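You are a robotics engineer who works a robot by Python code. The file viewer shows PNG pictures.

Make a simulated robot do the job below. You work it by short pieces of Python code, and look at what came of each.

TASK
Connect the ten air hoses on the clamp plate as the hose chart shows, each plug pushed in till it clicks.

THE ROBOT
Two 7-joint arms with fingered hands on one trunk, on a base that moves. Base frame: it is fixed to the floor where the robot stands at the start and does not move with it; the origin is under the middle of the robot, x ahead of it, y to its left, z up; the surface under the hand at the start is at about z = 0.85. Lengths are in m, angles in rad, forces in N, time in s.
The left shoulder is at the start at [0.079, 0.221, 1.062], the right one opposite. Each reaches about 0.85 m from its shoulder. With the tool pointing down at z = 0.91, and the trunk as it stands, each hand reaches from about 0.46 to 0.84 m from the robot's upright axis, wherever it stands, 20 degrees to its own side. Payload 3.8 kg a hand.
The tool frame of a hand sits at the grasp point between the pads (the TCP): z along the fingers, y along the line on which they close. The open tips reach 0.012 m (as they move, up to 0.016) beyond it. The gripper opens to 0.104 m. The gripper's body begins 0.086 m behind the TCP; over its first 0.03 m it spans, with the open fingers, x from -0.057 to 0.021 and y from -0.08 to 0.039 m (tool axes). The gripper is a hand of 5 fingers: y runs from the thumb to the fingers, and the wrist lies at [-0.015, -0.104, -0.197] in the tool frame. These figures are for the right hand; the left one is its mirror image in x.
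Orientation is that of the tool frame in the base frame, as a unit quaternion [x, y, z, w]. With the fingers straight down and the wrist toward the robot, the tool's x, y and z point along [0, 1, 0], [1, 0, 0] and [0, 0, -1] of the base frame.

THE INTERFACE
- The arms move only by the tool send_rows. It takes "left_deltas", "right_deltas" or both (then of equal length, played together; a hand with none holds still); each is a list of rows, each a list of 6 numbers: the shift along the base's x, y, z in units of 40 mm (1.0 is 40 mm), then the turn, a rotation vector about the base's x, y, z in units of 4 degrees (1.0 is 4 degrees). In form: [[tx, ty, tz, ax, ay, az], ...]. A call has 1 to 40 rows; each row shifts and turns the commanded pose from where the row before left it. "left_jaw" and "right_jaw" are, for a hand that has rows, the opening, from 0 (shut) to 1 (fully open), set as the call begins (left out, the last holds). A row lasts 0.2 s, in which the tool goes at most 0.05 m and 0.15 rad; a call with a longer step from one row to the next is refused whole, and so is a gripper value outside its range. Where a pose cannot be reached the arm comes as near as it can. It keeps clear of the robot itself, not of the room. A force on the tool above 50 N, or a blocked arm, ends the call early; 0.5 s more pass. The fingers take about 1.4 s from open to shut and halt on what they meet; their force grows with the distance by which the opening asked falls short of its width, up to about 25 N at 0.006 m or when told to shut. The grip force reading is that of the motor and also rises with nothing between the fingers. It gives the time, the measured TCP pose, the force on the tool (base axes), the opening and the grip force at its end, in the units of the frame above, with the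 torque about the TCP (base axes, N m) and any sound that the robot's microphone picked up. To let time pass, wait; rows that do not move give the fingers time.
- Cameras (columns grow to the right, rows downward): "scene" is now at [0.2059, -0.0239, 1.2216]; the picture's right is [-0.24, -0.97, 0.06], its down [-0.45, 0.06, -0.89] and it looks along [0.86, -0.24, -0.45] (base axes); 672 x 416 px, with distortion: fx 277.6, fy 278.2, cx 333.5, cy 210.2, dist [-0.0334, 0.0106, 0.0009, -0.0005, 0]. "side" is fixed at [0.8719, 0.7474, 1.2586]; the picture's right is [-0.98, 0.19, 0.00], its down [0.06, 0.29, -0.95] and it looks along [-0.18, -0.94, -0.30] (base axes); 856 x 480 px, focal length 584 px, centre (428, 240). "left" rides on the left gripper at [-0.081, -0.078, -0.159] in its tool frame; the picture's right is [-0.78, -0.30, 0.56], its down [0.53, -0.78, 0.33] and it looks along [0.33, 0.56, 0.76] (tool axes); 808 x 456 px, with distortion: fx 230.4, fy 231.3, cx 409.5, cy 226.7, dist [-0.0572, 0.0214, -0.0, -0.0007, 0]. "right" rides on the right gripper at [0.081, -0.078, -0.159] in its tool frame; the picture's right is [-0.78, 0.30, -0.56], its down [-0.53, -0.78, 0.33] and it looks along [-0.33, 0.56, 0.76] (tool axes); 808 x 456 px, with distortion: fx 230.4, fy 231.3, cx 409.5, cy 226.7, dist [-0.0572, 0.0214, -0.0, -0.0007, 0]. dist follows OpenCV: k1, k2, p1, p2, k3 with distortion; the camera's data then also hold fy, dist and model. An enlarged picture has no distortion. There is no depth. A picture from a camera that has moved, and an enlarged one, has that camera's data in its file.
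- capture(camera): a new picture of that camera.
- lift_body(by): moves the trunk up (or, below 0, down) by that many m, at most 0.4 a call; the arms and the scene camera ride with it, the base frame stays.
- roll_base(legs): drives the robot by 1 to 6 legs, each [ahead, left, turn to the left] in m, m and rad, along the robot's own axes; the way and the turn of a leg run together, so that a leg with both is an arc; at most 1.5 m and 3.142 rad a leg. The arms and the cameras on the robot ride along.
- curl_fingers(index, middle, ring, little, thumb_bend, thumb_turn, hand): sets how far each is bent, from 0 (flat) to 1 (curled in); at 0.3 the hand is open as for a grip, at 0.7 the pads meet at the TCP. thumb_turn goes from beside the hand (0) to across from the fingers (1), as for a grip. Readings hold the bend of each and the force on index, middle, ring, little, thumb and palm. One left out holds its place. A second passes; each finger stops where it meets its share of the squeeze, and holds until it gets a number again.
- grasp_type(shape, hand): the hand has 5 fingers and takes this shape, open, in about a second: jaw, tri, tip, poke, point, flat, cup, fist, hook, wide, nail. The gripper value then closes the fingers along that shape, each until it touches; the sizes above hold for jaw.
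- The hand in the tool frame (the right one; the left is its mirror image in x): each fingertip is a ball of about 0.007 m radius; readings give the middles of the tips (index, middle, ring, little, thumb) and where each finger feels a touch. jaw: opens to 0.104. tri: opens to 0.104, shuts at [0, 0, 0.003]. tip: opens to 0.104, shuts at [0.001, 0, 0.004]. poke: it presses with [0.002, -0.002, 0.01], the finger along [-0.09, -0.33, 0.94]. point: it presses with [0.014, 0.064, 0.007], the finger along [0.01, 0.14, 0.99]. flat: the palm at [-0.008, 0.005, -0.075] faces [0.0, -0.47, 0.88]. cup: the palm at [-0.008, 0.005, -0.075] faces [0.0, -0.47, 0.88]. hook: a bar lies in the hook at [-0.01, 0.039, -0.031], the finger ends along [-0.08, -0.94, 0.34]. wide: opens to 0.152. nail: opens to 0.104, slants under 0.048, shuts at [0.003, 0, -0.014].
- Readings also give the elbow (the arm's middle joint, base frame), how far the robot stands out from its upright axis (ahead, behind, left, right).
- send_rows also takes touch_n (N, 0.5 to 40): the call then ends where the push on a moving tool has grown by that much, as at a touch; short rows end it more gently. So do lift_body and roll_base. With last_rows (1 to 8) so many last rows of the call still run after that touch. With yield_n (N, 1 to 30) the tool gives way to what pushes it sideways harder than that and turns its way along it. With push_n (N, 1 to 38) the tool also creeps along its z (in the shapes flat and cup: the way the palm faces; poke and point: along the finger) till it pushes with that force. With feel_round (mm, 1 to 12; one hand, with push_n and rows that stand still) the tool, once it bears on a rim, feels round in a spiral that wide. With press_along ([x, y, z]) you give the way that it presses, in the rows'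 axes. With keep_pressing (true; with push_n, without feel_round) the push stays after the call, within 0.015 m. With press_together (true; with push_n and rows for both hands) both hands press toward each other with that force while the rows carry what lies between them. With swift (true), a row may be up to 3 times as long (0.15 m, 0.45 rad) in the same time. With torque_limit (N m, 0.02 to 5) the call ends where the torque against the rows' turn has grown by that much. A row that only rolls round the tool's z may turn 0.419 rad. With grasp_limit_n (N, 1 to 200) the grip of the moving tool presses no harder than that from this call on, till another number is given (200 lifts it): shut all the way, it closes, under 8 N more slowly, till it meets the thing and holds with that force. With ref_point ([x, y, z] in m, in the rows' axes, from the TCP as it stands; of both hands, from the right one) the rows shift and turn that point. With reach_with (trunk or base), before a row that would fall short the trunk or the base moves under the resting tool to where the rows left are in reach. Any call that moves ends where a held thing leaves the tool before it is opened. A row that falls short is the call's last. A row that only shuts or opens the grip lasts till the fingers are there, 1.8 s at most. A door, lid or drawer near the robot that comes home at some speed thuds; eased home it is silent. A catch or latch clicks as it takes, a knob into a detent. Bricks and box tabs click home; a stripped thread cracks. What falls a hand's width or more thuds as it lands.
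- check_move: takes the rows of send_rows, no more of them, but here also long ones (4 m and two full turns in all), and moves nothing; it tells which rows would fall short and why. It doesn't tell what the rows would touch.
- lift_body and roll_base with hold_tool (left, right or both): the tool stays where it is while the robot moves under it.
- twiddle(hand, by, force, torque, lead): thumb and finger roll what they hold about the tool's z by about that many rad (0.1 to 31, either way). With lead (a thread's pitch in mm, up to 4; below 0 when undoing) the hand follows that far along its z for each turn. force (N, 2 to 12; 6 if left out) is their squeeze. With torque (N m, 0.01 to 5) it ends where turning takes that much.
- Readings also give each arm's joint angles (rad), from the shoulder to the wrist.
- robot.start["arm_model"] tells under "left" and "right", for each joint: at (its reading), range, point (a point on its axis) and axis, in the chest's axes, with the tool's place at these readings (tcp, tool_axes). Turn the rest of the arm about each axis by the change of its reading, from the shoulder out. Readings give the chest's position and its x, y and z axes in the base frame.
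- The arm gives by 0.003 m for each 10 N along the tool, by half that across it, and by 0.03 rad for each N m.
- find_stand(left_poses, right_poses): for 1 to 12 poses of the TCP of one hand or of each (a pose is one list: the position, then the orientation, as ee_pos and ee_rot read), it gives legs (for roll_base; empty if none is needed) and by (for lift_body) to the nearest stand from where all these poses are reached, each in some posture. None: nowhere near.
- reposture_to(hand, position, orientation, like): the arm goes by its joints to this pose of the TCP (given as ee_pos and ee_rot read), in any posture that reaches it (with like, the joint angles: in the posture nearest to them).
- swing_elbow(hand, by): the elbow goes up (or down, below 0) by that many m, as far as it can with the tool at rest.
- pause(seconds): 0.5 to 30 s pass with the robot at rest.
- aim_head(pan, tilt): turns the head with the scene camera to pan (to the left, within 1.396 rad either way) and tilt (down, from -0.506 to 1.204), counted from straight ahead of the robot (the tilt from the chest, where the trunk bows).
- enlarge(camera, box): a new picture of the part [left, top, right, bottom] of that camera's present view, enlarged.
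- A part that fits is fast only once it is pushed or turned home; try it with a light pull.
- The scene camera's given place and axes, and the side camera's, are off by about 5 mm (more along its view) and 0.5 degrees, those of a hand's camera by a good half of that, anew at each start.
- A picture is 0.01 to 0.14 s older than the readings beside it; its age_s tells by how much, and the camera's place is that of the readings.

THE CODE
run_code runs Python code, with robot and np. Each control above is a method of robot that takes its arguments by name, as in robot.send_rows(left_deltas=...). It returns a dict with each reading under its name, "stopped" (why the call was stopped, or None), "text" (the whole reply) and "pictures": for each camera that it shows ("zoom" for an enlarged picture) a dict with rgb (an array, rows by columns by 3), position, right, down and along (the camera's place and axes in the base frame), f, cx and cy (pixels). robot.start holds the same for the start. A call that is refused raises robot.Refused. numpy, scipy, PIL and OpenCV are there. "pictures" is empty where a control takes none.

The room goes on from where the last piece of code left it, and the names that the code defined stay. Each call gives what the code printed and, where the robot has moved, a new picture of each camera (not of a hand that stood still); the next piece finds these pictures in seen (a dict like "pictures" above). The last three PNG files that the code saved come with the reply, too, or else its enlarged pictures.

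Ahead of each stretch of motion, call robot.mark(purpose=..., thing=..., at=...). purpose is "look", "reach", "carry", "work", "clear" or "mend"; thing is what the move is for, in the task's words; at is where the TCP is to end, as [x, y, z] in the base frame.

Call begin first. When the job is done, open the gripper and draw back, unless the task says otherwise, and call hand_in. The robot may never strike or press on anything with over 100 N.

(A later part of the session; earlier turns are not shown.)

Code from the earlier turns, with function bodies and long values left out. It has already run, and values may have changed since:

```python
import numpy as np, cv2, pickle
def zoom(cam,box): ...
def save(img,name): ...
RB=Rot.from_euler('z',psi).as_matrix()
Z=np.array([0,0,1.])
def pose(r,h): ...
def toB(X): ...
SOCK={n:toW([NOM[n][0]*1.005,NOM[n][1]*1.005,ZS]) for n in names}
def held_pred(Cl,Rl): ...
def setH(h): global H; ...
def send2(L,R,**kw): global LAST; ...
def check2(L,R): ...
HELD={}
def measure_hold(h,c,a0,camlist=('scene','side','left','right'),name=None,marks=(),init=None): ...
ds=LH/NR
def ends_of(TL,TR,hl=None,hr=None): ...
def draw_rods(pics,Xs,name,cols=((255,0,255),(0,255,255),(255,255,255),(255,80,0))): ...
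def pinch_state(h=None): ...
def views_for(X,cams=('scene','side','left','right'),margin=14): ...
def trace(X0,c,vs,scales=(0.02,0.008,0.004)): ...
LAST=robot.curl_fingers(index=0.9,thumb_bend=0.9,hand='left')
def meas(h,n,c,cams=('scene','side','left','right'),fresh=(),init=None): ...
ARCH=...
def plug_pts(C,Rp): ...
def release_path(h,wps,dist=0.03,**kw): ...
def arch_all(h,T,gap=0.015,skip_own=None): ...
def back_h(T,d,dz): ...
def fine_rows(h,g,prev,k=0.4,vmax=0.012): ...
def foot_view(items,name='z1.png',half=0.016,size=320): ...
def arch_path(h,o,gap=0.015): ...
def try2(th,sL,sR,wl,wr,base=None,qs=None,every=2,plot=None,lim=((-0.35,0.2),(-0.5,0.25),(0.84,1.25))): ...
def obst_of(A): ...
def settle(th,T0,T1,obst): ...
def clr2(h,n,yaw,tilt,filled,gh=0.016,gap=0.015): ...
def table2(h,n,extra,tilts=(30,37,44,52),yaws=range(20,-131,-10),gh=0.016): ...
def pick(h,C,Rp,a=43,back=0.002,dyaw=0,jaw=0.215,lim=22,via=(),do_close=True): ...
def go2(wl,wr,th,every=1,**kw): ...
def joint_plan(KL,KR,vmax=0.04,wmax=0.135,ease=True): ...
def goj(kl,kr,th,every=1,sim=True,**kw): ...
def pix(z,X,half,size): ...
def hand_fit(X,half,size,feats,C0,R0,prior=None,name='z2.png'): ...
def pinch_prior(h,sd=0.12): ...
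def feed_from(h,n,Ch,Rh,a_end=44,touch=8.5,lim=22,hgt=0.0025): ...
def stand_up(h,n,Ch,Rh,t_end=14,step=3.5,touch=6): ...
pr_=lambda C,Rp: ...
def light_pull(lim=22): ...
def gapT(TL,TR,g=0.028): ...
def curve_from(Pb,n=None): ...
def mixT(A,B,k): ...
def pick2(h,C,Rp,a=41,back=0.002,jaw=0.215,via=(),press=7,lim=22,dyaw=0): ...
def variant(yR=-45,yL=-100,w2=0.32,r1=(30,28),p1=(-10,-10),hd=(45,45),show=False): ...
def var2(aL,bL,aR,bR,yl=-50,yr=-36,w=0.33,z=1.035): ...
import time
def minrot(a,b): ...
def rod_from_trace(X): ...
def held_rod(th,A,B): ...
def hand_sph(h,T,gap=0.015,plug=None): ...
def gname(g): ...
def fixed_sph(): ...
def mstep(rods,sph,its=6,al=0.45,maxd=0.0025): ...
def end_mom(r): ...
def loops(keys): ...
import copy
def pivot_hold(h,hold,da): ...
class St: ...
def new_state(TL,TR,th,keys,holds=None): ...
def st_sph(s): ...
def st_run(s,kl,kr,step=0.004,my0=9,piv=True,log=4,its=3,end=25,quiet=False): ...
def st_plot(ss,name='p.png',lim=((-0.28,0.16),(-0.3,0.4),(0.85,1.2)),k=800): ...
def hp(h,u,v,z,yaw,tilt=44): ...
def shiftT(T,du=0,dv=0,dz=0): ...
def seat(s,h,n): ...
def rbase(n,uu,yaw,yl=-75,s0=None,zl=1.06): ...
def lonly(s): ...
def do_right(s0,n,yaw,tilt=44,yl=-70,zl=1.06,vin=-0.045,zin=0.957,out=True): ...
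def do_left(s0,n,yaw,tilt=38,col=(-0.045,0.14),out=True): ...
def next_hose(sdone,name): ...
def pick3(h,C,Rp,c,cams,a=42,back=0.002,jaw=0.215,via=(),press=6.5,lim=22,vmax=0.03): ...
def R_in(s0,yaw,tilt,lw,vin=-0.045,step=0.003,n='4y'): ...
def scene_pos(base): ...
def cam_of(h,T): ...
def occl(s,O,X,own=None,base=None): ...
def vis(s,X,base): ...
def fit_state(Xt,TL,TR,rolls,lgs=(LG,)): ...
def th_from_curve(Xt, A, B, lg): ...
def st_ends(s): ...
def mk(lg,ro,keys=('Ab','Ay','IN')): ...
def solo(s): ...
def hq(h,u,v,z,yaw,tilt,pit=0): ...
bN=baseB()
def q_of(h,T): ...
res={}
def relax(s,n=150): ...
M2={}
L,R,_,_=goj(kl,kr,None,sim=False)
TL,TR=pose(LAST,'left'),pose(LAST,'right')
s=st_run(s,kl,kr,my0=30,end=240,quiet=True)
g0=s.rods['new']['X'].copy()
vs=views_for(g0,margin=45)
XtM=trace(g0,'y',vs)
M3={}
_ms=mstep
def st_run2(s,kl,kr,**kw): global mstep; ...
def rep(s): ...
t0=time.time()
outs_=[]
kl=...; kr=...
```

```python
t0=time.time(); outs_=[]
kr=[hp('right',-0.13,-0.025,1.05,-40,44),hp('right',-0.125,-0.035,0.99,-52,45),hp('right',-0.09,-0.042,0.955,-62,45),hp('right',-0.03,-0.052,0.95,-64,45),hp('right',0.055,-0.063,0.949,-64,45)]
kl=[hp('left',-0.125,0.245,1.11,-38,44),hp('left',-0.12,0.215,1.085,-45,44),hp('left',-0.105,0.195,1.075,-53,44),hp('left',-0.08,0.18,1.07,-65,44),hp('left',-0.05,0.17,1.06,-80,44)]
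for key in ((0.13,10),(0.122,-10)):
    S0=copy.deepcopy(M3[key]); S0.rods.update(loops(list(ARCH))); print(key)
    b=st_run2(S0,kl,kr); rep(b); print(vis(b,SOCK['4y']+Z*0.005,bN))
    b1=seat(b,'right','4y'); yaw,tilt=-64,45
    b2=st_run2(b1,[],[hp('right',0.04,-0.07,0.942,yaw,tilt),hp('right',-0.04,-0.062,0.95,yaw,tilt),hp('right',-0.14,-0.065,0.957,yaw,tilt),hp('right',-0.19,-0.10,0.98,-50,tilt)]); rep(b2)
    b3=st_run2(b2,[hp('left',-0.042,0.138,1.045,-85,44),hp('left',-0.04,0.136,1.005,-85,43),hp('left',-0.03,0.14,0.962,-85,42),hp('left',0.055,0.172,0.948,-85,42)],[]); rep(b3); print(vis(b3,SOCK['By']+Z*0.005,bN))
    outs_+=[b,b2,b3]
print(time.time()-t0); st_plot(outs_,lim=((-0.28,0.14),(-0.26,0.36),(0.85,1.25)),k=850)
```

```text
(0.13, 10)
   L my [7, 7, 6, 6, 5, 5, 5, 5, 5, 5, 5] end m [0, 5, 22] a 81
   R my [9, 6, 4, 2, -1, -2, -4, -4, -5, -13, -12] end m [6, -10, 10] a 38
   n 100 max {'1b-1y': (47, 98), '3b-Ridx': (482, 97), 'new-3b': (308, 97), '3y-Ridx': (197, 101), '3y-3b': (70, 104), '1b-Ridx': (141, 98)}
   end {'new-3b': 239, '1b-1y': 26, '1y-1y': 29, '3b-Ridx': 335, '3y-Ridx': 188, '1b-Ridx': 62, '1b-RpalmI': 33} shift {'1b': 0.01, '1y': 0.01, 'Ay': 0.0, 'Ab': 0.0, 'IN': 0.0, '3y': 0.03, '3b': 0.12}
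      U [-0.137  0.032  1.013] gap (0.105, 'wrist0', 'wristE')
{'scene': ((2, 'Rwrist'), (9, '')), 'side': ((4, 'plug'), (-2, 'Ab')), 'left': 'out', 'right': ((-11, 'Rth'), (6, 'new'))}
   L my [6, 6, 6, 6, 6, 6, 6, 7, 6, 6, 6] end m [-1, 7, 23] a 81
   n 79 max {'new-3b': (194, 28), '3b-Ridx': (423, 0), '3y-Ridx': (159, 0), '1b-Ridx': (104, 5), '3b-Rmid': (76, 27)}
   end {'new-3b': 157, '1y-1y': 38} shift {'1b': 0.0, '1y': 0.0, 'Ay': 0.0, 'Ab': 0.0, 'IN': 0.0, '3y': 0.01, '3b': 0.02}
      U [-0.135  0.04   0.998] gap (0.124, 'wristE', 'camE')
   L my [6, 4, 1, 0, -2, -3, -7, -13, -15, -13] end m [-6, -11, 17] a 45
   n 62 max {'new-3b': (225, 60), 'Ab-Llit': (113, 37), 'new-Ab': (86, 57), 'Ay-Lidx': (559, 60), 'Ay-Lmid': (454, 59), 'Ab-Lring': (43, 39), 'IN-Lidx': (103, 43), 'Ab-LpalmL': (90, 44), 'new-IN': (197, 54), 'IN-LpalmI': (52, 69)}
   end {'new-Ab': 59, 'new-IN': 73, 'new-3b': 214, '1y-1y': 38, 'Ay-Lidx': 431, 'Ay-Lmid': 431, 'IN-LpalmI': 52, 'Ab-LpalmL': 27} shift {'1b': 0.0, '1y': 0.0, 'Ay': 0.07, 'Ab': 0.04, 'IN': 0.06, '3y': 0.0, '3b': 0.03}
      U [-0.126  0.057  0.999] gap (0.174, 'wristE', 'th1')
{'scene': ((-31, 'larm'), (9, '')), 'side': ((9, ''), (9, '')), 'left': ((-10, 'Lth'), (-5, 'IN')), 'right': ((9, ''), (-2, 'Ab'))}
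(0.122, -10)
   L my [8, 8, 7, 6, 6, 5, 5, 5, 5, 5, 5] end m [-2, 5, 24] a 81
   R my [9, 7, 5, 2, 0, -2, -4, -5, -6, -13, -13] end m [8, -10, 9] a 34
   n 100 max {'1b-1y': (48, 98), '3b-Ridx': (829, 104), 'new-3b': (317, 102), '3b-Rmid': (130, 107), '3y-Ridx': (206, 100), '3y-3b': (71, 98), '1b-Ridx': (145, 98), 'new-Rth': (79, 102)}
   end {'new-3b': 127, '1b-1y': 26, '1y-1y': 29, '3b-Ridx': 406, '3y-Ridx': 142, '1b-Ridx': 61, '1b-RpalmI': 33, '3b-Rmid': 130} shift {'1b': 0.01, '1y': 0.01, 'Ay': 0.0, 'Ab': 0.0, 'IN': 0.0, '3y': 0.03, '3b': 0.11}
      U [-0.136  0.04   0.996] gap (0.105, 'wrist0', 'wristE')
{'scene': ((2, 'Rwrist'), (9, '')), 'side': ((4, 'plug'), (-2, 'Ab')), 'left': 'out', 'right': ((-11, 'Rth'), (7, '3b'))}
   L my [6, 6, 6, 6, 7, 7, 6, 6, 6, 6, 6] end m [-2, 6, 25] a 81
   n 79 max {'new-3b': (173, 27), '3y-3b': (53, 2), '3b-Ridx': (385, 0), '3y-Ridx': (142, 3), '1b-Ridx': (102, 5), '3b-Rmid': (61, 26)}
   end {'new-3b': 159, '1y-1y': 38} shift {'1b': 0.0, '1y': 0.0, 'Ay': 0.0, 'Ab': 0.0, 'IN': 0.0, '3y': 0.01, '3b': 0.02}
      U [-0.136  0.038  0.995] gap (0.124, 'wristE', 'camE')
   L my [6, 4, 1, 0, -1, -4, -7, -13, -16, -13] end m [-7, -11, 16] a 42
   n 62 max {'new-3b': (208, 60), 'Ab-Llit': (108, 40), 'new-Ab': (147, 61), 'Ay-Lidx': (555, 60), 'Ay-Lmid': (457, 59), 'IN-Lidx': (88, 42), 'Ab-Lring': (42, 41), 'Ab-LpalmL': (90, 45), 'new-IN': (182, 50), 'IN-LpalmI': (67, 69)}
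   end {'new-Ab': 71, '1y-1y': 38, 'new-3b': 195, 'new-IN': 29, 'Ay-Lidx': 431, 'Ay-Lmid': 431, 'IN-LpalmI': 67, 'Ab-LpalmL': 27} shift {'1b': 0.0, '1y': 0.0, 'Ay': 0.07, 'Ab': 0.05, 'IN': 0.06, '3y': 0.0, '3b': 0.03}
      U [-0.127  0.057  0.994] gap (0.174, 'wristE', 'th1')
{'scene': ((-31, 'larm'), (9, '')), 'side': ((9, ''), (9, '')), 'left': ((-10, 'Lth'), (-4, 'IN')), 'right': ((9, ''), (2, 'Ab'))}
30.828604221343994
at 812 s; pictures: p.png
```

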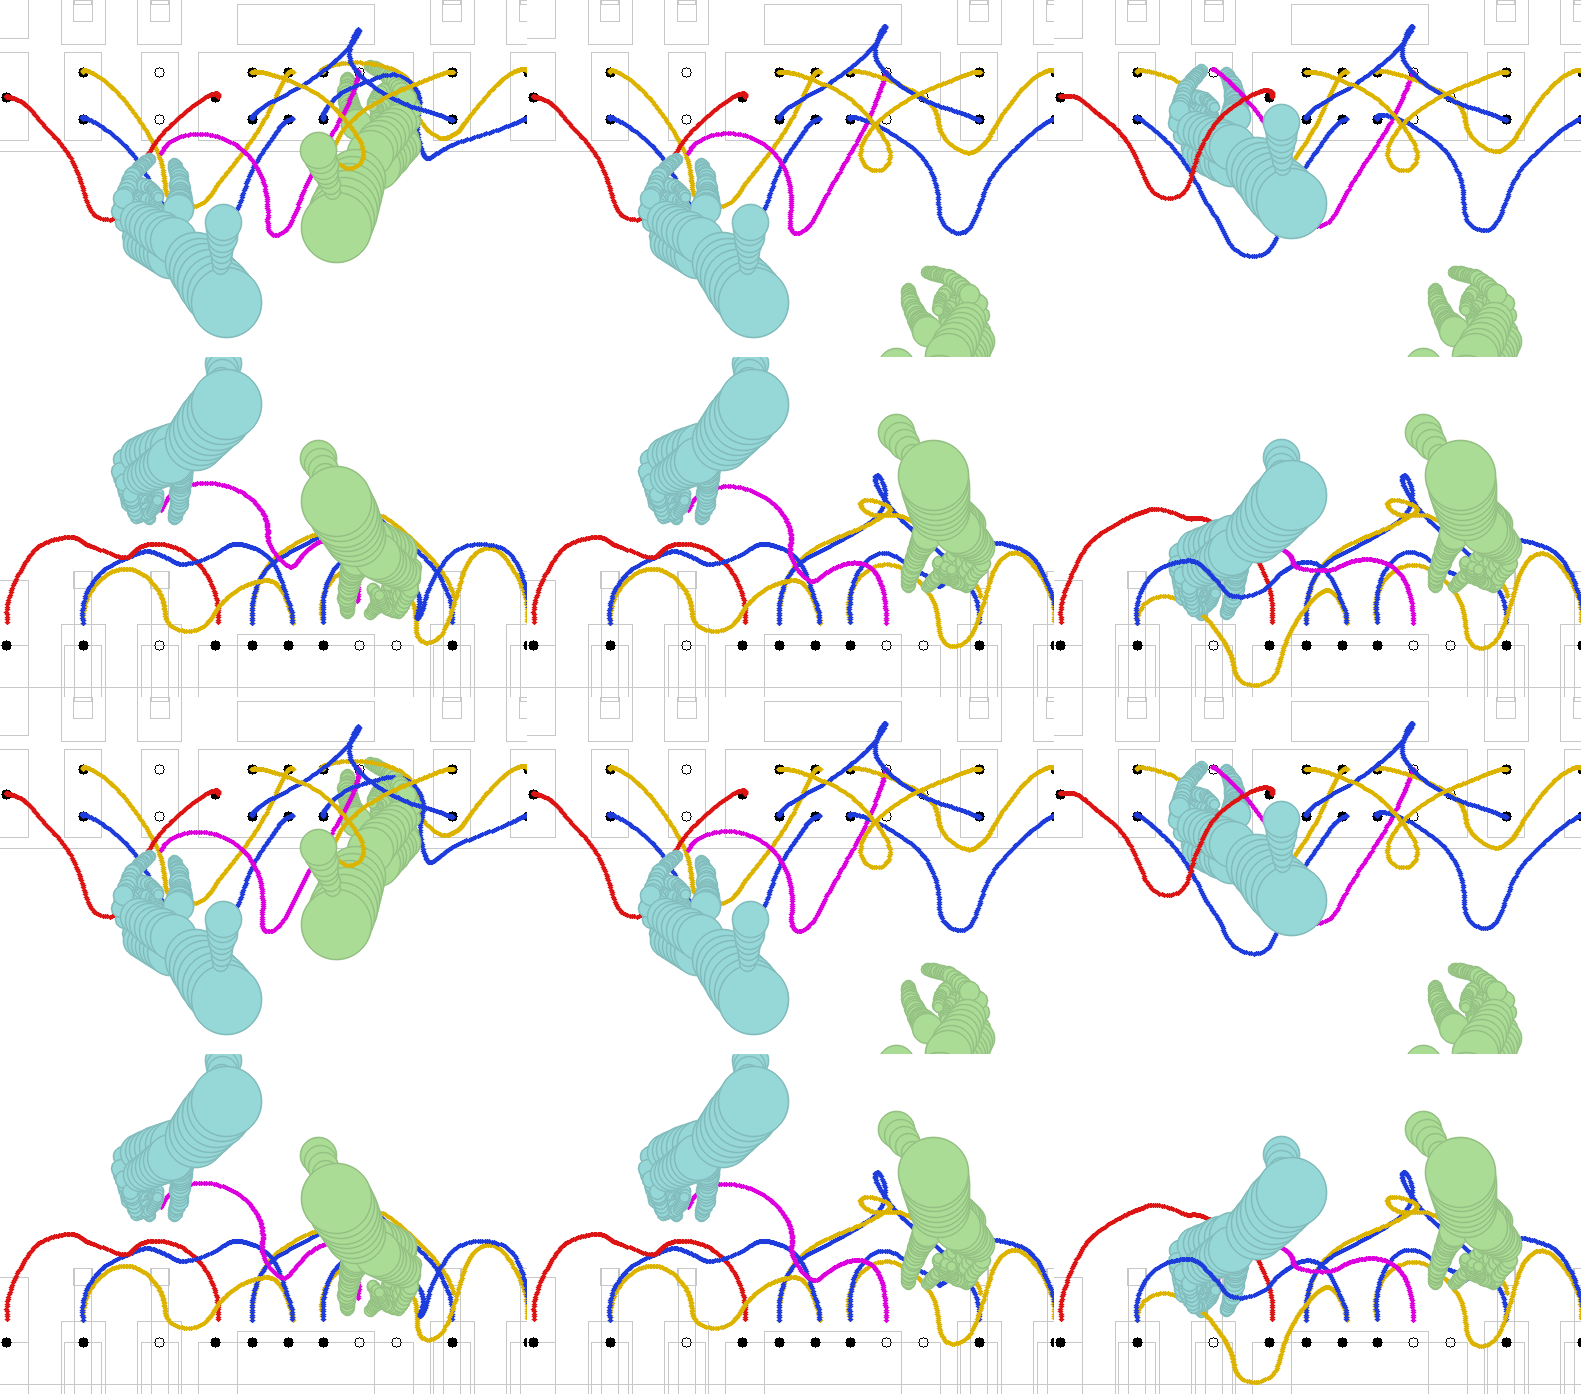

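```python
kl[-1]=hp('left',-0.05,0.17,1.067,-80,44)
L,R,_,_=goj(kl[:4],kr[:4],None,sim=False,vmax=0.028)
if check2(L,R):
    robot.mark(purpose='carry',thing='yellow air hose for valve 4 to clamp B',at=[float(x) for x in kr[-1][0]])
    send2(L+[[0]*6],R+[[0]*6],left_jaw=0.0,right_jaw=0.0,grasp_limit_n=22); pinch_state('left'); pinch_state('right')
    ChR,RhR,offR=meas('right','4y','y',cams=('scene','side','right'),fresh=('right',))
    a=zoom('scene',[190,90,470,265])['rgb']; save(a,'z1.png')
```

```text
left q6 -1.91..-1.85 q4 2.32 q2 0.06 [ 0.73  0.06 -0.42  2.02 -0.48 -1.9   1.64] {} (0.1462, 'plugAb', 'idxT')
   right q6 -1.66..-1.37 q4 2.12 q2 0.15 [ 0.73  0.15 -0.58  1.64 -0.22 -1.37  1.8 ] {'3b': (-0.004, 'idx2', 11)} (0.0234, 'plug3b', 'thT')
   gap 0.132 12 rows
12 rows: ['every row is in reach']
t 814.8 stop: None []
   L [-0.0833  0.1805  1.0735] F [0.7 0.1 0. ] gap 0.0089 ff [9.4, 0.0, 0.0, 0.1, 9.2, 0.0] q [ 0.78  0.15 -0.48  2.02 -0.37 -1.94  1.74] elb [-0.4   0.33  0.96]
   R [-0.0314 -0.053   0.9516] F [ 0.1  0.  -0.1] gap 0.0044 ff [11.4, 0.0, 0.0, 0.1, 11.4, 0.0] q [ 0.79  0.21 -0.66  1.62 -0.15 -1.38  1.87] elb [-0.48 -0.18  0.96]
   left pinch: tips dx -0.0023 dy 0.0240 dz 0.0009 force 9.4 9.2
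   right pinch: tips dx -0.0008 dy 0.0236 dz 0.0020 force 11.4 11.4
held: Cl [-0.0005 -0.0016  0.0079] a 61.3 side 7.0 axisB [-0.2015 -0.2384 -0.95  ] tipB [-0.0331 -0.056   0.919 ] grip at -0.0033 [8, 36, 35] [-0.3  0.1 -0.1 -0.1  0.1 -0.1] 0.63
  off [-0.0881  0.007   0.0082] tilt 18.2
at 817 s; pictures: scene, right, left, side, right.png, z1.png
```

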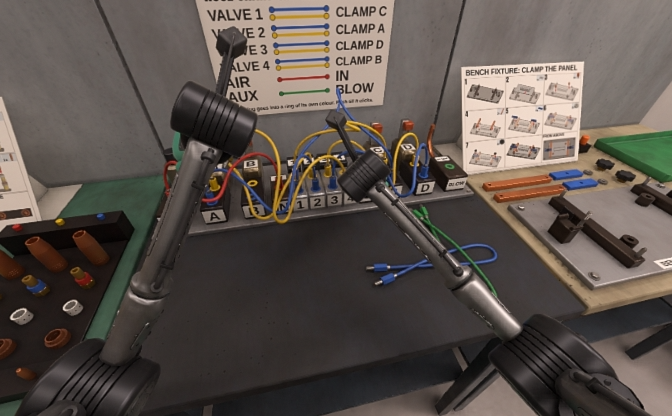

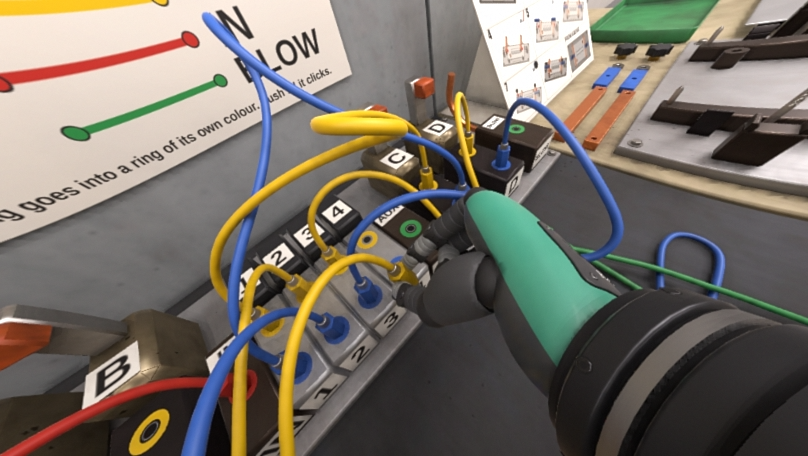

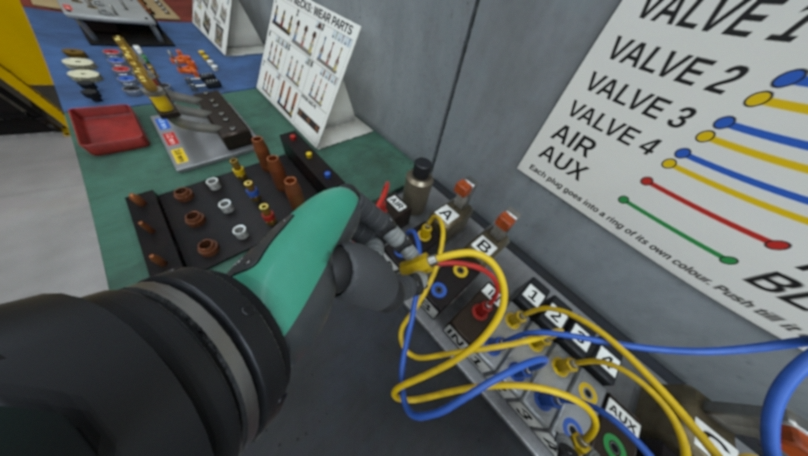

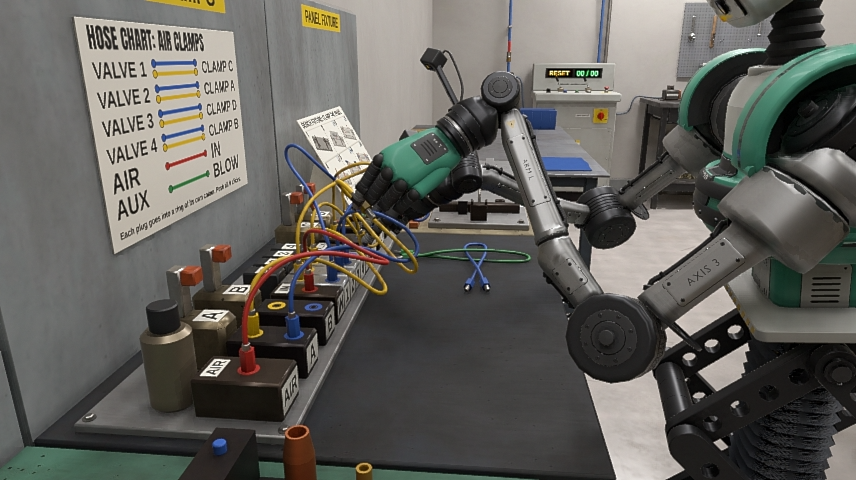

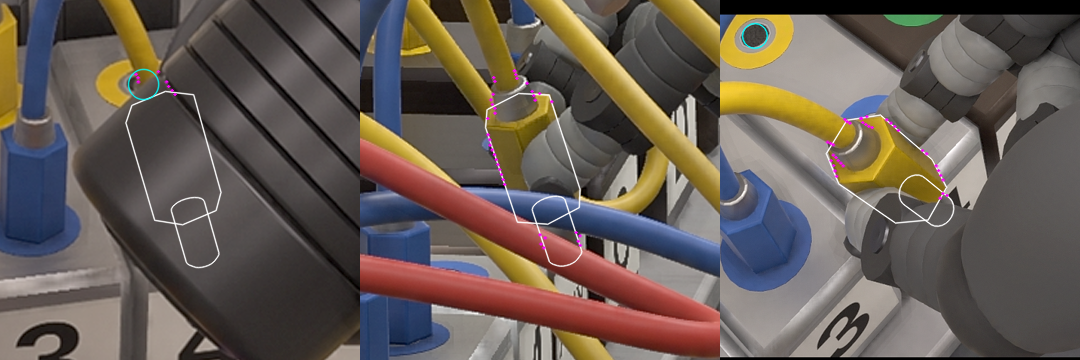

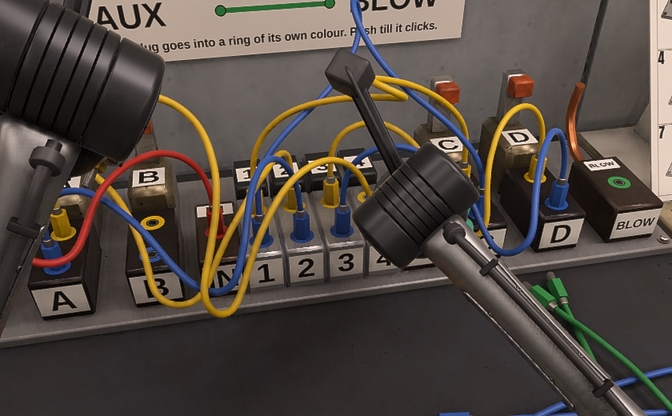

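```python
setH('left'); ChL,RhL=measure_hold('left','y',100,camlist=('side','left','right'),init=held_pred(*pivot_hold('left',HELD['left'],18)))
TL,TR=pose(LAST,'left'),pose(LAST,'right'); A,B=ends_of(TL,TR); print(toB(A[0]),A[1][:,2]@RB,toB(B[0]))
g0=curve_from([toB(A[0]),toB(A[0]+A[1][:,2]*0.04),(-0.03,0.115,1.075),(-0.055,0.095,1.03),(-0.10,0.11,0.985),(-0.14,0.105,0.955),(-0.13,0.07,0.955),(-0.09,0.05,0.99),(-0.05,0.015,1.015),(-0.025,-0.03,1.0),toB(B[0])])
vs=views_for(g0,margin=35); XtM=trace(g0,'y',vs); draw_rods(vs,[g0,XtM],'z1.png'); print(toB(XtM)[::4].round(3))
```

```text
held: Cl [0.0012 0.0023 0.0063] a -109.1 side 5.9 axisB [-0.7749  0.47   -0.4226] tipB [-0.1009  0.1943  1.0563] grip at -0.0001 [33, 38] [-0.1  0.  -0.1  0.1] 0.59
[-0.0691  0.175   1.0737] [ 0.7749 -0.47    0.4226] [-0.0248 -0.0462  0.9579]
length 0.524
[[-0.069  0.175  1.074]
 [-0.035  0.147  1.077]
 [-0.033  0.115  1.051]
 [-0.059  0.102  1.017]
 [-0.094  0.108  0.99 ]
 [-0.128  0.119  0.962]
 [-0.133  0.103  0.943]
 [-0.1    0.079  0.967]
 [-0.064  0.056  0.987]
 [-0.033  0.023  1.002]
 [-0.018 -0.02   0.996]
 [-0.025 -0.046  0.958]]
at 823 s; pictures: left.png, z1.png
```

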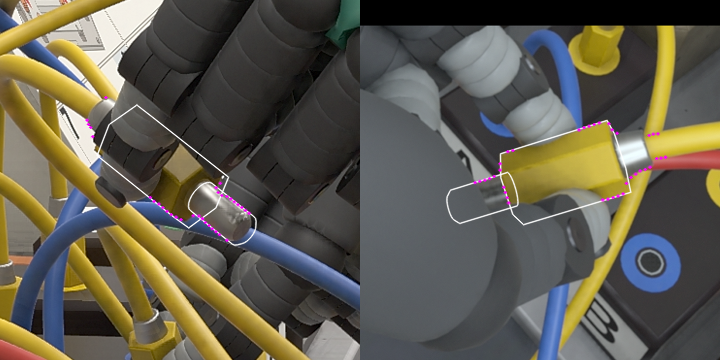

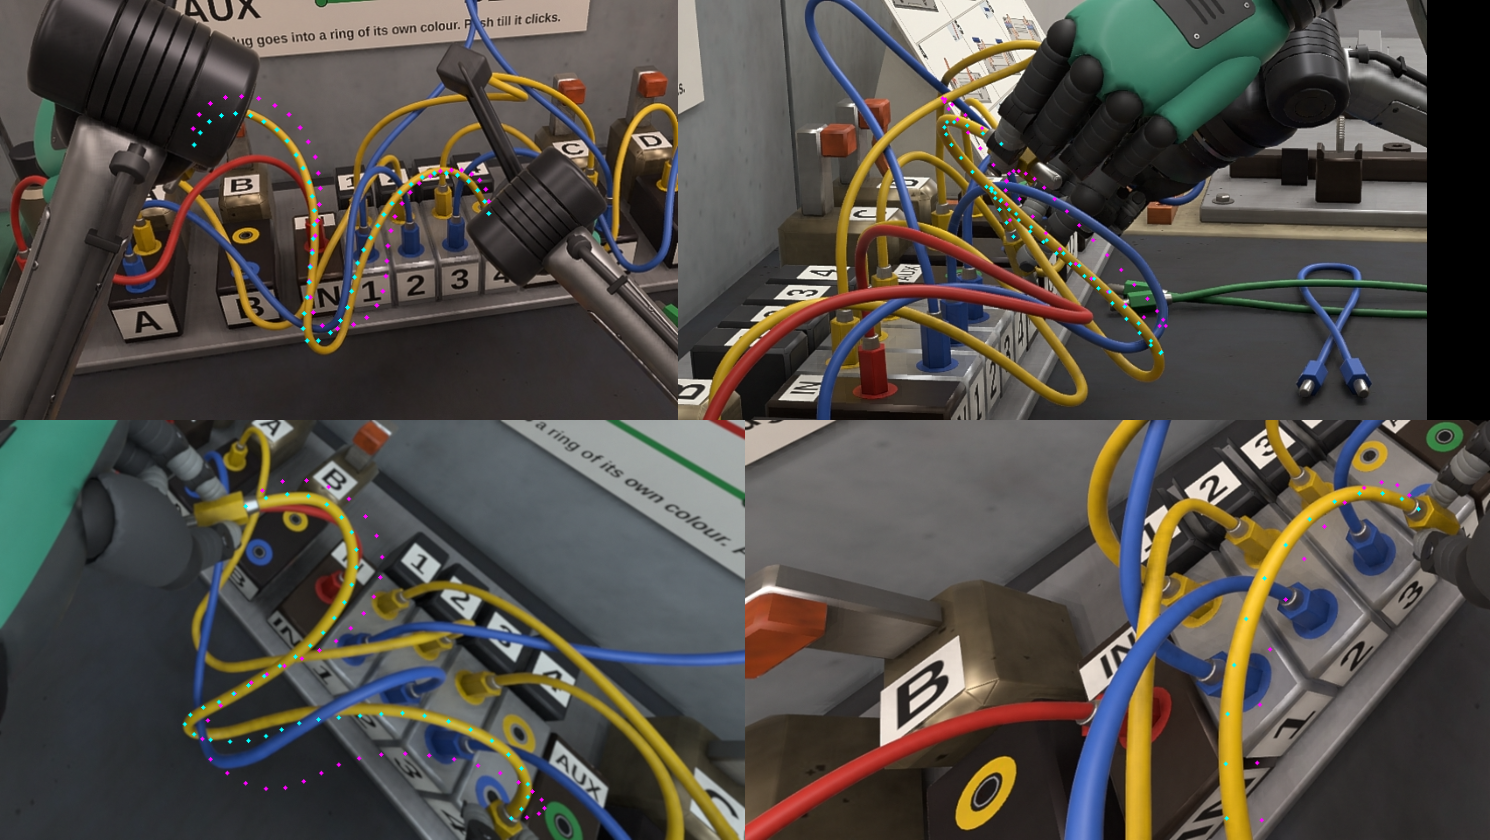

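```python
t0=time.time(); M4={}
def replay(lg,ro,keys=('Ab','Ay','IN','3b')):
    s=copy.deepcopy(M3[0.122,-10]); s.roll=ro; s.rods['new']['w']=ds/lg**3; s.rods.update(loops(list(keys)))
    s=st_run(s,kl[:3]+[TL],kr[:3]+[TR],my0=99,quiet=True,step=0.005)
    h0=dict(s.hold)
    for k in np.linspace(0,1,40):
        kk=min(1,k*2); s.hold={h:(h0[h][0]*(1-kk)+HELD[h][0]*kk,minrot(h0[h][1][:,2],(h0[h][1][:,2]*(1-kk)+HELD[h][1][:,2]*kk)/np.linalg.norm(h0[h][1][:,2]*(1-kk)+HELD[h][1][:,2]*kk))@h0[h][1]) for h in h0}
        s.rods['new']['A'],s.rods['new']['B']=st_ends(s); con,m=mstep(s.rods,st_sph(s),its=4,al=0.7,maxd=0.003)
    X=s.rods['new']['X']; mA,mB=end_mom(s.rods['new']); print(lg,ro,'rms %.3f'%np.sqrt(((X-XtM)**2).sum(1).mean()),toB(X[22]).round(3),(mA@TL[1]).round(),(mB@TR[1]).round(),{k:int(v) for k,v in con.items()}); return s
print(toB(XtM[22]).round(3))
for lg in (0.105,0.115,0.125):
    for ro in ((-15,-15),(10,10),(35,35),(45,-25)): M4[lg,ro]=replay(lg,ro)
print(time.time()-t0)
```

```text
[-0.141  0.12   0.946]
0.105 (-15, -15) rms 0.033 [-0.12   0.124  0.896] [ 0. 24. 17.] [15.  3. 19.] {('new', 'Ab'): 106, ('Ab', 'Ay'): 4, ('3b', 'Ridx'): 44}
0.105 (10, 10) rms 0.065 [-0.046  0.146  0.879] [-3. 23. 10.] [15. 10. 18.] {('new', 'Ay'): 124, ('3b', 'Ridx'): 44}
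0.105 (35, 35) rms 0.092 [0.029 0.159 0.913] [-1. 14.  8.] [14. 11. 13.] {('new', 'IN'): 118, ('new', 'Ay'): 35, ('3b', 'Ridx'): 44}
0.105 (45, -25) rms 0.098 [0.044 0.156 0.916] [-4.  9.  8.] [14. 10. 12.] {('new', 'Ay'): 24, ('new', 'IN'): 146, ('3b', 'Ridx'): 44}
0.115 (-15, -15) rms 0.021 [-0.143  0.098  0.924] [ 5. 17. 21.] [10.  1. 12.] {('new', 'Ab'): 117, ('3b', 'Ridx'): 44}
0.115 (10, 10) rms 0.091 [0.029 0.16  0.914] [-2. 13.  8.] [15.  7. 15.] {('new', 'Ab'): 101, ('new', 'IN'): 37, ('Ab', 'IN'): 5, ('new', 'Ay'): 25, ('3b', 'Ridx'): 44}
0.115 (35, 35) rms 0.091 [0.026 0.159 0.914] [-1. 12.  7.] [14. 11. 13.] {('new', 'IN'): 113, ('new', 'Ay'): 24, ('3b', 'Ridx'): 44}
0.115 (45, -25) rms 0.097 [0.042 0.154 0.917] [-4.  8.  8.] [12.  9. 11.] {('new', 'IN'): 135, ('new', 'Ay'): 2, ('3b', 'Ridx'): 44}
0.125 (-15, -15) rms 0.025 [-0.162  0.089  0.947] [ 6. 14. 19.] [ 8. -1. 11.] {('new', 'Ab'): 56, ('3b', 'Ridx'): 44}
0.125 (10, 10) rms 0.020 [-0.133  0.099  0.923] [ 6. 16. 18.] [ 9.  2. 11.] {('new', 'Ab'): 124, ('3b', 'Ridx'): 44}
0.125 (35, 35) rms 0.092 [0.032 0.157 0.913] [-1. 11.  7.] [14.  8. 16.] {('new', 'Ab'): 135, ('new', 'IN'): 81, ('new', 'Ay'): 34, ('Ab', 'IN'): 8, ('3b', 'Ridx'): 44}
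0.125 (45, -25) rms 0.097 [0.041 0.153 0.916] [-4.  8.  8.] [12.  9. 11.] {('new', 'IN'): 141, ('3b', 'Ridx'): 44}
30.134255170822144
at 823 s; pictures: none, as the robot has not moved
```

```python
t0=time.time(); outs_=[]; krB=[hp('right',0.012,-0.058,0.951,-64,45),hp('right',0.055,-0.063,0.951,-64,45)]
LW={'plan':hp('left',-0.05,0.17,1.067,-80,44),'low':hp('left',-0.06,0.15,1.02,-85,44),'fwd':hp('left',0.02,0.17,1.075,-80,44),'wide':hp('left',-0.04,0.24,1.07,-80,44),'y100':hp('left',-0.03,0.19,1.065,-100,48)}
for key in ((0.125,(10,10)),(0.115,(-15,-15))):
    S0=copy.deepcopy(M4[key]); S0.rods.update(loops(['1b','1y','3y']))
    for nm,T in LW.items():
        print(key,nm); b=st_run2(S0,[mixT(TL,T,0.5),T],krB,my0=9,end=90); rep(b); 
        if key[0]==0.125: outs_.append(b)
        res[key,nm]=b
print(time.time()-t0); st_plot(outs_,lim=((-0.28,0.14),(-0.26,0.36),(0.85,1.25)),k=850)
```

```text
(0.125, (10, 10)) plan
   L my [16, 14, 12, 11, 11, 10, 10, 10, 10, 9, 9] end m [20, 9, 8] a 156
   R my [2, 1, -9, -13, -13, -12, -10, -9, -9, -9, -9] end m [12, -9, 10] a 31
   n 25 max {'new-Ab': (220, 52), '1b-1y': (68, 30), '3b-Ridx': (951, 40), 'new-3b': (372, 12), '3b-Rmid': (372, 27), '3y-Ridx': (209, 26), '1b-Ridx': (180, 29), 'new-Rth': (129, 46), '1b-RpalmI': (55, 53)}
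   end {'new-Ab': 207, '1b-1y': 36, 'new-3b': 109, '1y-1y': 23, '3b-Ridx': 113, '3y-Ridx': 207, '1b-Ridx': 88, '1b-RpalmI': 45, '3b-Rmid': 276} shift {'Ab': 0.06, 'Ay': 0.0, 'IN': 0.0, '3b': 0.12, '1b': 0.01, '1y': 0.01, '3y': 0.03}
      U [-0.127  0.039  0.929] gap (0.108, 'wrist0', 'wristE')
(0.125, (10, 10)) low
   L my [16, 15, 17, 15, 12, 12, 10, 11, 10, 10, 9] end m [16, 9, 4] a 172
   R my [2, 1, -8, -15, -18, -12, -9, -8, -8, -8, -8] end m [19, -8, 13] a 31
   n 25 max {'new-Ab': (162, 2), '1b-1y': (70, 28), '3b-Ridx': (1482, 27), '3b-Rmid': (446, 30), 'new-3b': (783, 8), 'new-Ay': (144, 24), '3y-Ridx': (211, 37), '1b-Ridx': (178, 27), 'new-Rth': (580, 27), '1b-RpalmI': (55, 49)}
   end {'new-Ay': 107, 'new-3b': 160, '1b-1y': 36, '1y-1y': 23, 'Ay-1b': 14, '3b-Ridx': 65, '3y-Ridx': 185, 'new-Rth': 353, '1b-Ridx': 88, '1b-RpalmI': 45, '3b-Rmid': 300} shift {'Ab': 0.0, 'Ay': 0.07, 'IN': 0.0, '3b': 0.12, '1b': 0.01, '1y': 0.01, '3y': 0.03}
      U [-0.088 -0.01   0.853] gap (0.063, 'wrist0', 'wristE')
(0.125, (10, 10)) fwd
   L my [16, 14, 13, 14, 17, 16, 12, 10, 9, 9] end m [17, 9, -1] a -169
   R my [2, 2, -7, -12, -13, -12, -10, -9, -9, -9] end m [15, -9, 13] a 30
   n 30 max {'new-Ab': (214, 26), '1b-1y': (69, 32), '3b-Ridx': (773, 58), 'new-3b': (357, 15), '3b-Rmid': (322, 56), '3y-Ridx': (210, 57), '1b-Ridx': (172, 32), '3b-3y': (73, 43), 'new-IN': (104, 55), '1b-RpalmI': (55, 49), 'new-Rth': (98, 54)}
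   end {'new-Ab': 155, 'new-IN': 103, 'new-3b': 71, '1b-1y': 33, '1y-1y': 23, '3b-Ridx': 319, '3y-Ridx': 134, '1b-Ridx': 78, '1b-RpalmI': 54, '3b-Rmid': 55} shift {'Ab': 0.09, 'Ay': 0.0, 'IN': 0.01, '3b': 0.12, '1b': 0.01, '1y': 0.01, '3y': 0.03}
      U [-0.124  0.072  0.953] gap (0.098, 'wristE', 'wristE')
(0.125, (10, 10)) wide
   L my [16, 15, 17, 15, 13, 11, 10, 10, 9, 9, 9] end m [12, 9, 7] a 165
   R my [2, 0, -9, -14, -5, -6, -6, -6, -6, -6, -6] end m [14, -6, 19] a 50
   n 25 max {'new-Ab': (142, 2), '1b-1y': (68, 34), '3b-Ridx': (1075, 21), '3b-Rmid': (380, 25), 'new-3b': (1095, 9), 'new-Ay': (72, 7), 'new-IN': (63, 14), '3b-3y': (74, 43), '3y-Ridx': (205, 25), '1b-Ridx': (184, 34), '3b-Rth': (81, 25), '1b-RpalmI': (55, 54)}
   end {'new-Ay': 34, '1b-1y': 32, 'new-Ab': 126, '1y-1y': 24, '3b-3y': 47, '3b-Ridx': 388, '3y-Ridx': 160, '1b-Ridx': 77, '1b-RpalmI': 55, '3b-Rmid': 100} shift {'Ab': 0.01, 'Ay': 0.04, 'IN': 0.0, '3b': 0.13, '1b': 0.01, '1y': 0.01, '3y': 0.03}
      U [-0.077  0.085  0.9  ] gap (0.163, 'wristE', 'wristE')
(0.125, (10, 10)) y100
   L my [16, 14, 15, 13, 11, 11, 9, 8, 9, 8, 8, 8] end m [17, 8, 10] a 157
   R my [2, 2, 6, 4, 3, 1, -1, -1, -2, -2, -1, -2] end m [12, -2, 19] a 61
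   n 29 max {'1y-1y': (41, 0), 'new-Ab': (178, 5), '1b-1y': (71, 32), '3b-Ridx': (1658, 31), 'new-3b': (932, 8), '3b-Rmid': (487, 28), 'new-Ay': (144, 30), 'new-IN': (188, 29), '3y-Ridx': (194, 58), '1b-Ridx': (173, 31), 'new-3y': (47, 40), '3b-Rth': (224, 31), '1b-RpalmI': (55, 56)}
   end {'new-IN': 186, 'new-Ay': 139, '1b-1y': 34, 'Ab-IN': 14, 'new-3y': 38, '1y-1y': 24, '3b-Ridx': 316, '3y-Ridx': 194, '3b-Rmid': 375, '1b-Ridx': 87, '1b-RpalmI': 44} shift {'Ab': 0.01, 'Ay': 0.06, 'IN': 0.02, '3b': 0.1, '1b': 0.01, '1y': 0.01, '3y': 0.03}
      U [-0.064  0.082  0.897] gap (0.065, 'wristE', 'wristE')
(0.115, (-15, -15)) plan
   L my [17, 15, 14, 12, 12, 11, 10, 10, 10, 10, 9] end m [21, 10, 9] a 160
   R my [0, 0, -9, -16, -18, -14, -9, -9, -9, -8, -8] end m [15, -8, 9] a 30
   n 25 max {'new-Ab': (234, 36), '1b-1y': (71, 28), '3b-Ridx': (1325, 25), 'new-3b': (433, 26), '3b-Rmid': (389, 24), '3y-Ridx': (209, 54), '1b-Ridx': (179, 27), 'new-Rth': (255, 35), '1b-RpalmI': (55, 38), '3b-3y': (77, 34)}
   end {'new-Ab': 217, '1b-1y': 33, 'new-3b': 23, '1y-1y': 23, '3b-Ridx': 214, '3y-Ridx': 209, 'new-Rth': 27, '1b-Ridx': 78, '1b-RpalmI': 54, '3b-Rmid': 156} shift {'Ab': 0.07, 'Ay': 0.0, 'IN': 0.0, '3b': 0.12, '1b': 0.01, '1y': 0.01, '3y': 0.03}
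      U [-0.126  0.04   0.919] gap (0.108, 'wrist0', 'wristE')
(0.115, (-15, -15)) low
   L my [17, 15, 17, 16, 13, 12, 10, 10, 10, 10, 10] end m [16, 9, 6] a 172
   R my [0, -1, -9, -18, -19, -11, -9, -9, -8, -8, -9] end m [20, -8, 12] a 32
   n 25 max {'new-Ab': (147, 2), '1b-1y': (70, 29), '3b-Ridx': (1385, 25), '3b-Rmid': (324, 23), 'new-3b': (1090, 9), 'new-Ay': (138, 29), '3y-Ridx': (207, 40), '1b-Ridx': (182, 28), 'new-Rth': (647, 24), '3b-3y': (84, 50), '1b-RpalmI': (55, 38)}
   end {'new-Ay': 108, '1b-1y': 35, 'new-3b': 181, '1y-1y': 23, '3b-Ridx': 411, '3y-Ridx': 205, 'new-Rth': 419, '1b-Ridx': 88, '1b-RpalmI': 45} shift {'Ab': 0.0, 'Ay': 0.07, 'IN': 0.0, '3b': 0.13, '1b': 0.01, '1y': 0.01, '3y': 0.03}
      U [-0.092 -0.008  0.853] gap (0.063, 'wrist0', 'wristE')
(0.115, (-15, -15)) fwd
   L my [17, 15, 14, 16, 17, 17, 13, 10, 9, 9] end m [17, 9, 0] a -169
   R my [1, 0, -8, -13, -13, -13, -9, -9, -9, -9] end m [17, -9, 12] a 29
   n 30 max {'new-Ab': (316, 29), '1b-1y': (67, 34), '3b-Ridx': (917, 42), 'new-3b': (342, 14), '3b-Rmid': (351, 30), '3y-Ridx': (209, 43), '1b-Ridx': (183, 34), 'new-IN': (124, 51), 'new-Rth': (254, 37), '1b-RpalmI': (54, 57)}
   end {'new-Ab': 163, 'new-3b': 74, 'new-IN': 109, '1b-1y': 35, '1y-1y': 24, '3b-Ridx': 407, '3y-Ridx': 131, '1b-Ridx': 87, 'new-Rth': 43, '1b-RpalmI': 44, '3b-Rmid': 166} shift {'Ab': 0.1, 'Ay': 0.0, 'IN': 0.01, '3b': 0.11, '1b': 0.01, '1y': 0.01, '3y': 0.03}
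      U [-0.124  0.073  0.948] gap (0.098, 'wristE', 'wristE')
(0.115, (-15, -15)) wide
   L my [17, 16, 17, 16, 14, 11, 9, 9, 9, 9, 9] end m [10, 9, 8] a 163
   R my [1, 0, -6, -4, -1, -1, -1, -1, -1, -1, -1] end m [14, -1, 21] a 61
   n 25 max {'new-Ab': (201, 17), '1y-1y': (45, 0), '1b-1y': (54, 24), '3b-Ridx': (2418, 7), '3b-Rmid': (3145, 8), 'new-3b': (1568, 9), 'new-Ay': (103, 43), '3b-Rring': (1666, 16), 'new-IN': (46, 13), '3b-Rlit': (2650, 19), '3y-Ridx': (243, 24), '3b-Rth': (701, 19), '1b-Ridx': (134, 23), 'new-1b': (49, 24), '3y-Rmid': (126, 23), 'new-3y': (183, 23), '3b-RpalmL': (90, 43), '1b-RpalmI': (54, 52)}
   end {'new-Ay': 94, '1b-1y': 33, '1y-1y': 24, '3y-Ridx': 135, '3b-Rth': 314, '3b-RpalmL': 81, '1b-Ridx': 86, '1b-RpalmI': 44} shift {'Ab': 0.0, 'Ay': 0.06, 'IN': 0.0, '3b': 0.04, '1b': 0.01, '1y': 0.01, '3y': 0.03}
      U [-0.062  0.09   0.891] gap (0.163, 'wristE', 'wristE')
(0.115, (-15, -15)) y100
   L my [17, 15, 14, 12, 12, 11, 10, 9, 9, 9, 9, 9] end m [16, 9, 8] a 159
   R my [0, 0, -6, -1, -4, -5, -5, -5, -5, -5, -5, -5] end m [9, -5, 16] a 61
   n 29 max {'new-Ab': (212, 27), '1y-1y': (41, 0), '1b-1y': (71, 37), '3b-Ridx': (619, 26), 'new-3b': (190, 11), '3b-Rmid': (613, 28), '3y-Ridx': (214, 29), 'new-IN': (86, 49), '1b-Ridx': (177, 37), '3b-Rth': (678, 28), '3b-3y': (115, 37), '3y-Rmid': (63, 37), '1b-RpalmI': (55, 57)}
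   end {'new-IN': 74, 'new-Ab': 178, '1b-1y': 36, '1y-1y': 23, '3b-Ridx': 137, '3y-Ridx': 197, '1b-Ridx': 88, '1b-RpalmI': 45, '3b-Rmid': 266} shift {'Ab': 0.07, 'Ay': 0.0, 'IN': 0.01, '3b': 0.13, '1b': 0.01, '1y': 0.01, '3y': 0.03}
      U [-0.108  0.069  0.97 ] gap (0.065, 'wristE', 'wristE')
53.45796823501587
at 823 s; pictures: p.png
```

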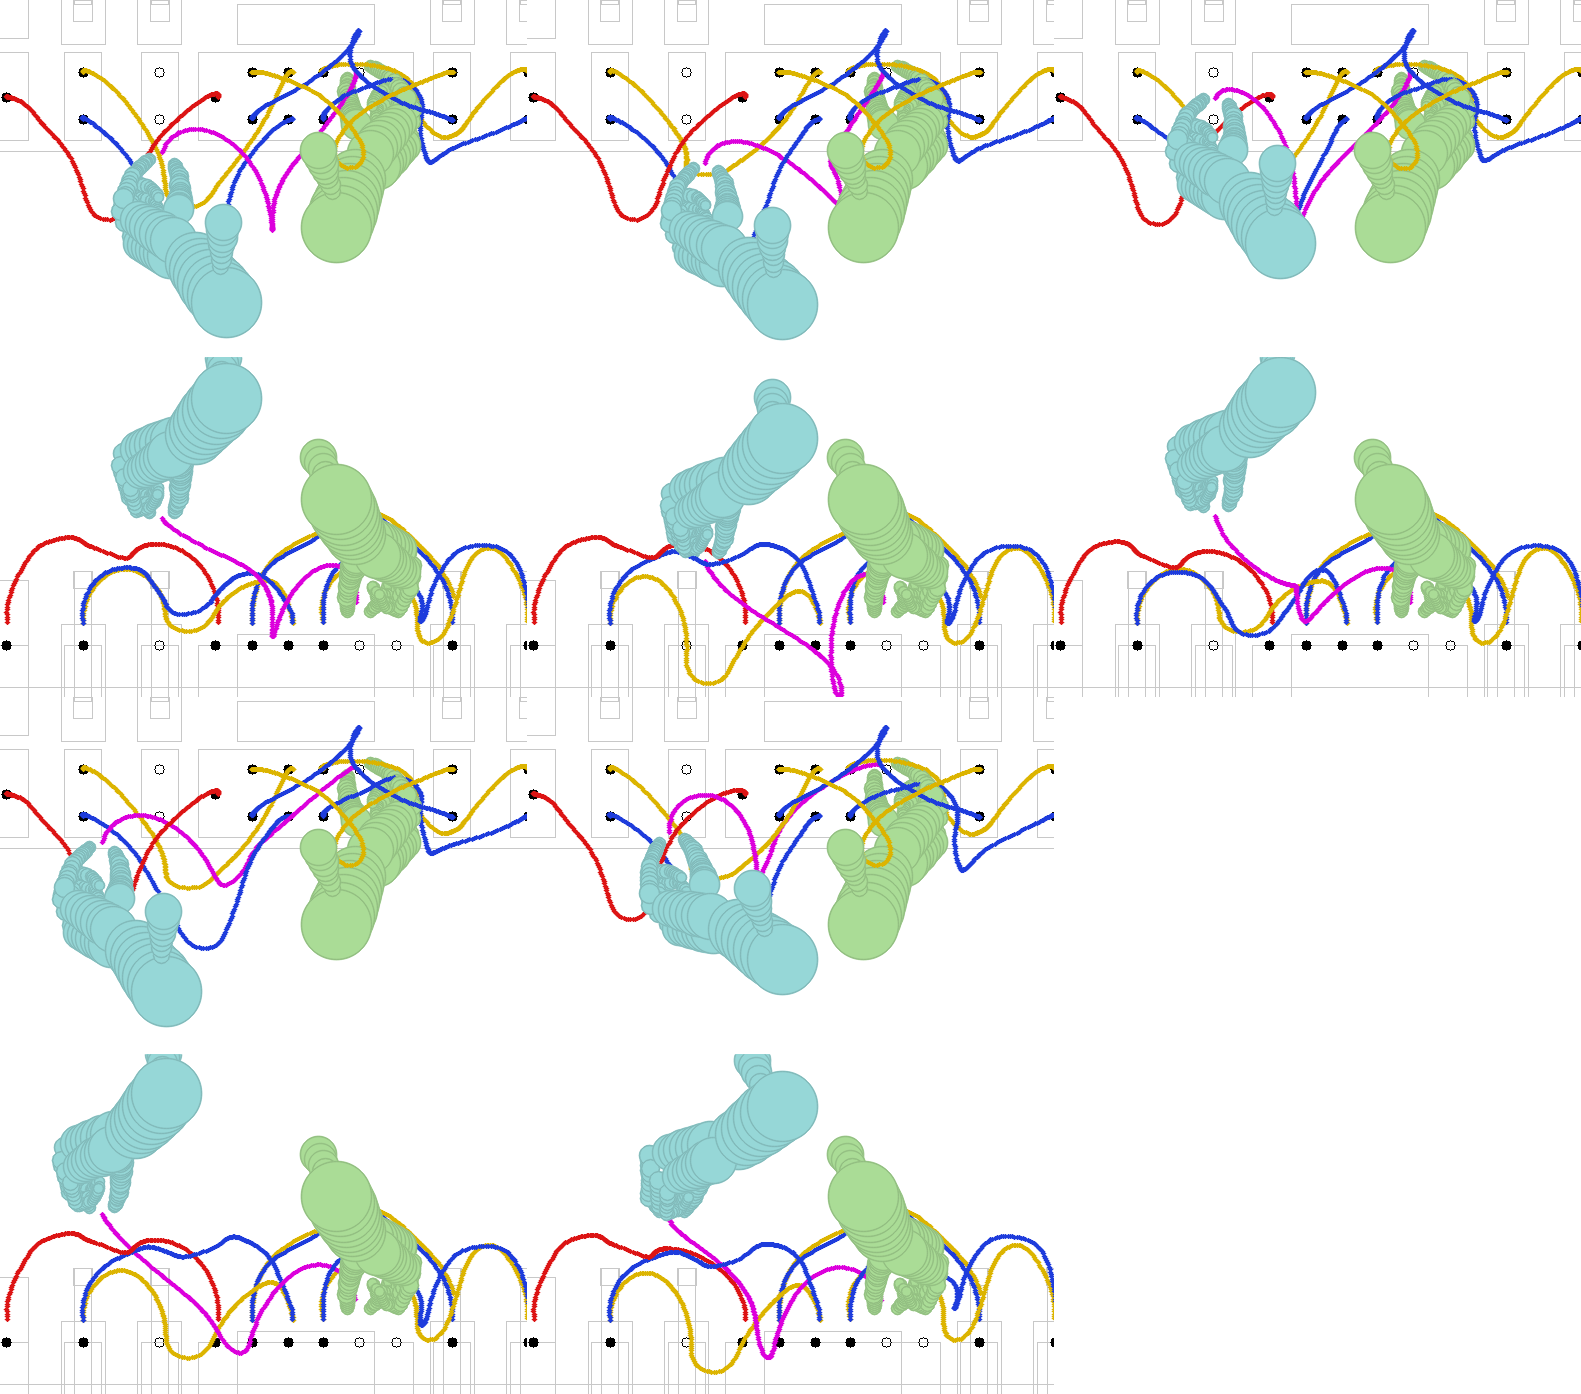

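```python
robot.mark(purpose='mend',thing='yellow plug for clamp B',at=[float(x) for x in pose(LAST,'left')[0]])
def mid_to(h,b):
    global LAST
    LAST=robot.curl_fingers(middle=b,hand=h); f=LAST[h+'_finger forces']; print('  t',LAST['t'],'mid',b,LAST[h+'_bend'],LAST[h+'_fingertips'][1],'ff',f,'touch',LAST.get(h+'_touch'),LAST['stopped']); return f,np.array(LAST[h+'_fingertips'][1])
f,p=mid_to('left',0.84)
if min(f[0],f[4])>3 and f[1]<5 and p[2]<-0.018:
    b2=0.84-min(0.06,(-0.012-p[2])*(0.93-0.84)/(p[2]+0.0464)); f,p=mid_to('left',round(float(b2),3))
pinch_state('left')
```

```text
t 824.2 mid 0.84 [0.65, 0.94, 1.0, 1.0, 0.67, 1.0] [0.0085, -0.0056, -0.0482] ff [10.2, 0.1, 0.1, 0.0, 9.9, 0.0] touch [[0.0002, 0.0081, 0.0044], None, None, None, [0.0, -0.0069, 0.0025]] None
Traceback (most recent call last):
  File "code440", line 7, in <module>
    b2=0.84-min(0.06,(-0.012-p[2])*(0.93-0.84)/(p[2]+0.0464)); f,p=mid_to('left',round(float(b2),3))
                                                                   ~~~~~~^^^^^^^^^^^^^^^^^^^^^^^^^^^
  File "code440", line 4, in mid_to
    LAST=robot.curl_fingers(middle=b,hand=h); f=LAST[h+'_finger forces']; print('  t',LAST['t'],'mid',b,LAST[h+'_bend'],LAST[h+'_fingertips'][1],'ff',f,'touch',LAST.get(h+'_touch'),LAST['stopped']); return f,np.array(LAST[h+'_fingertips'][1])
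Refused: 2.65 is not a number from 0 to 1
at 824 s; pictures: scene, side
```

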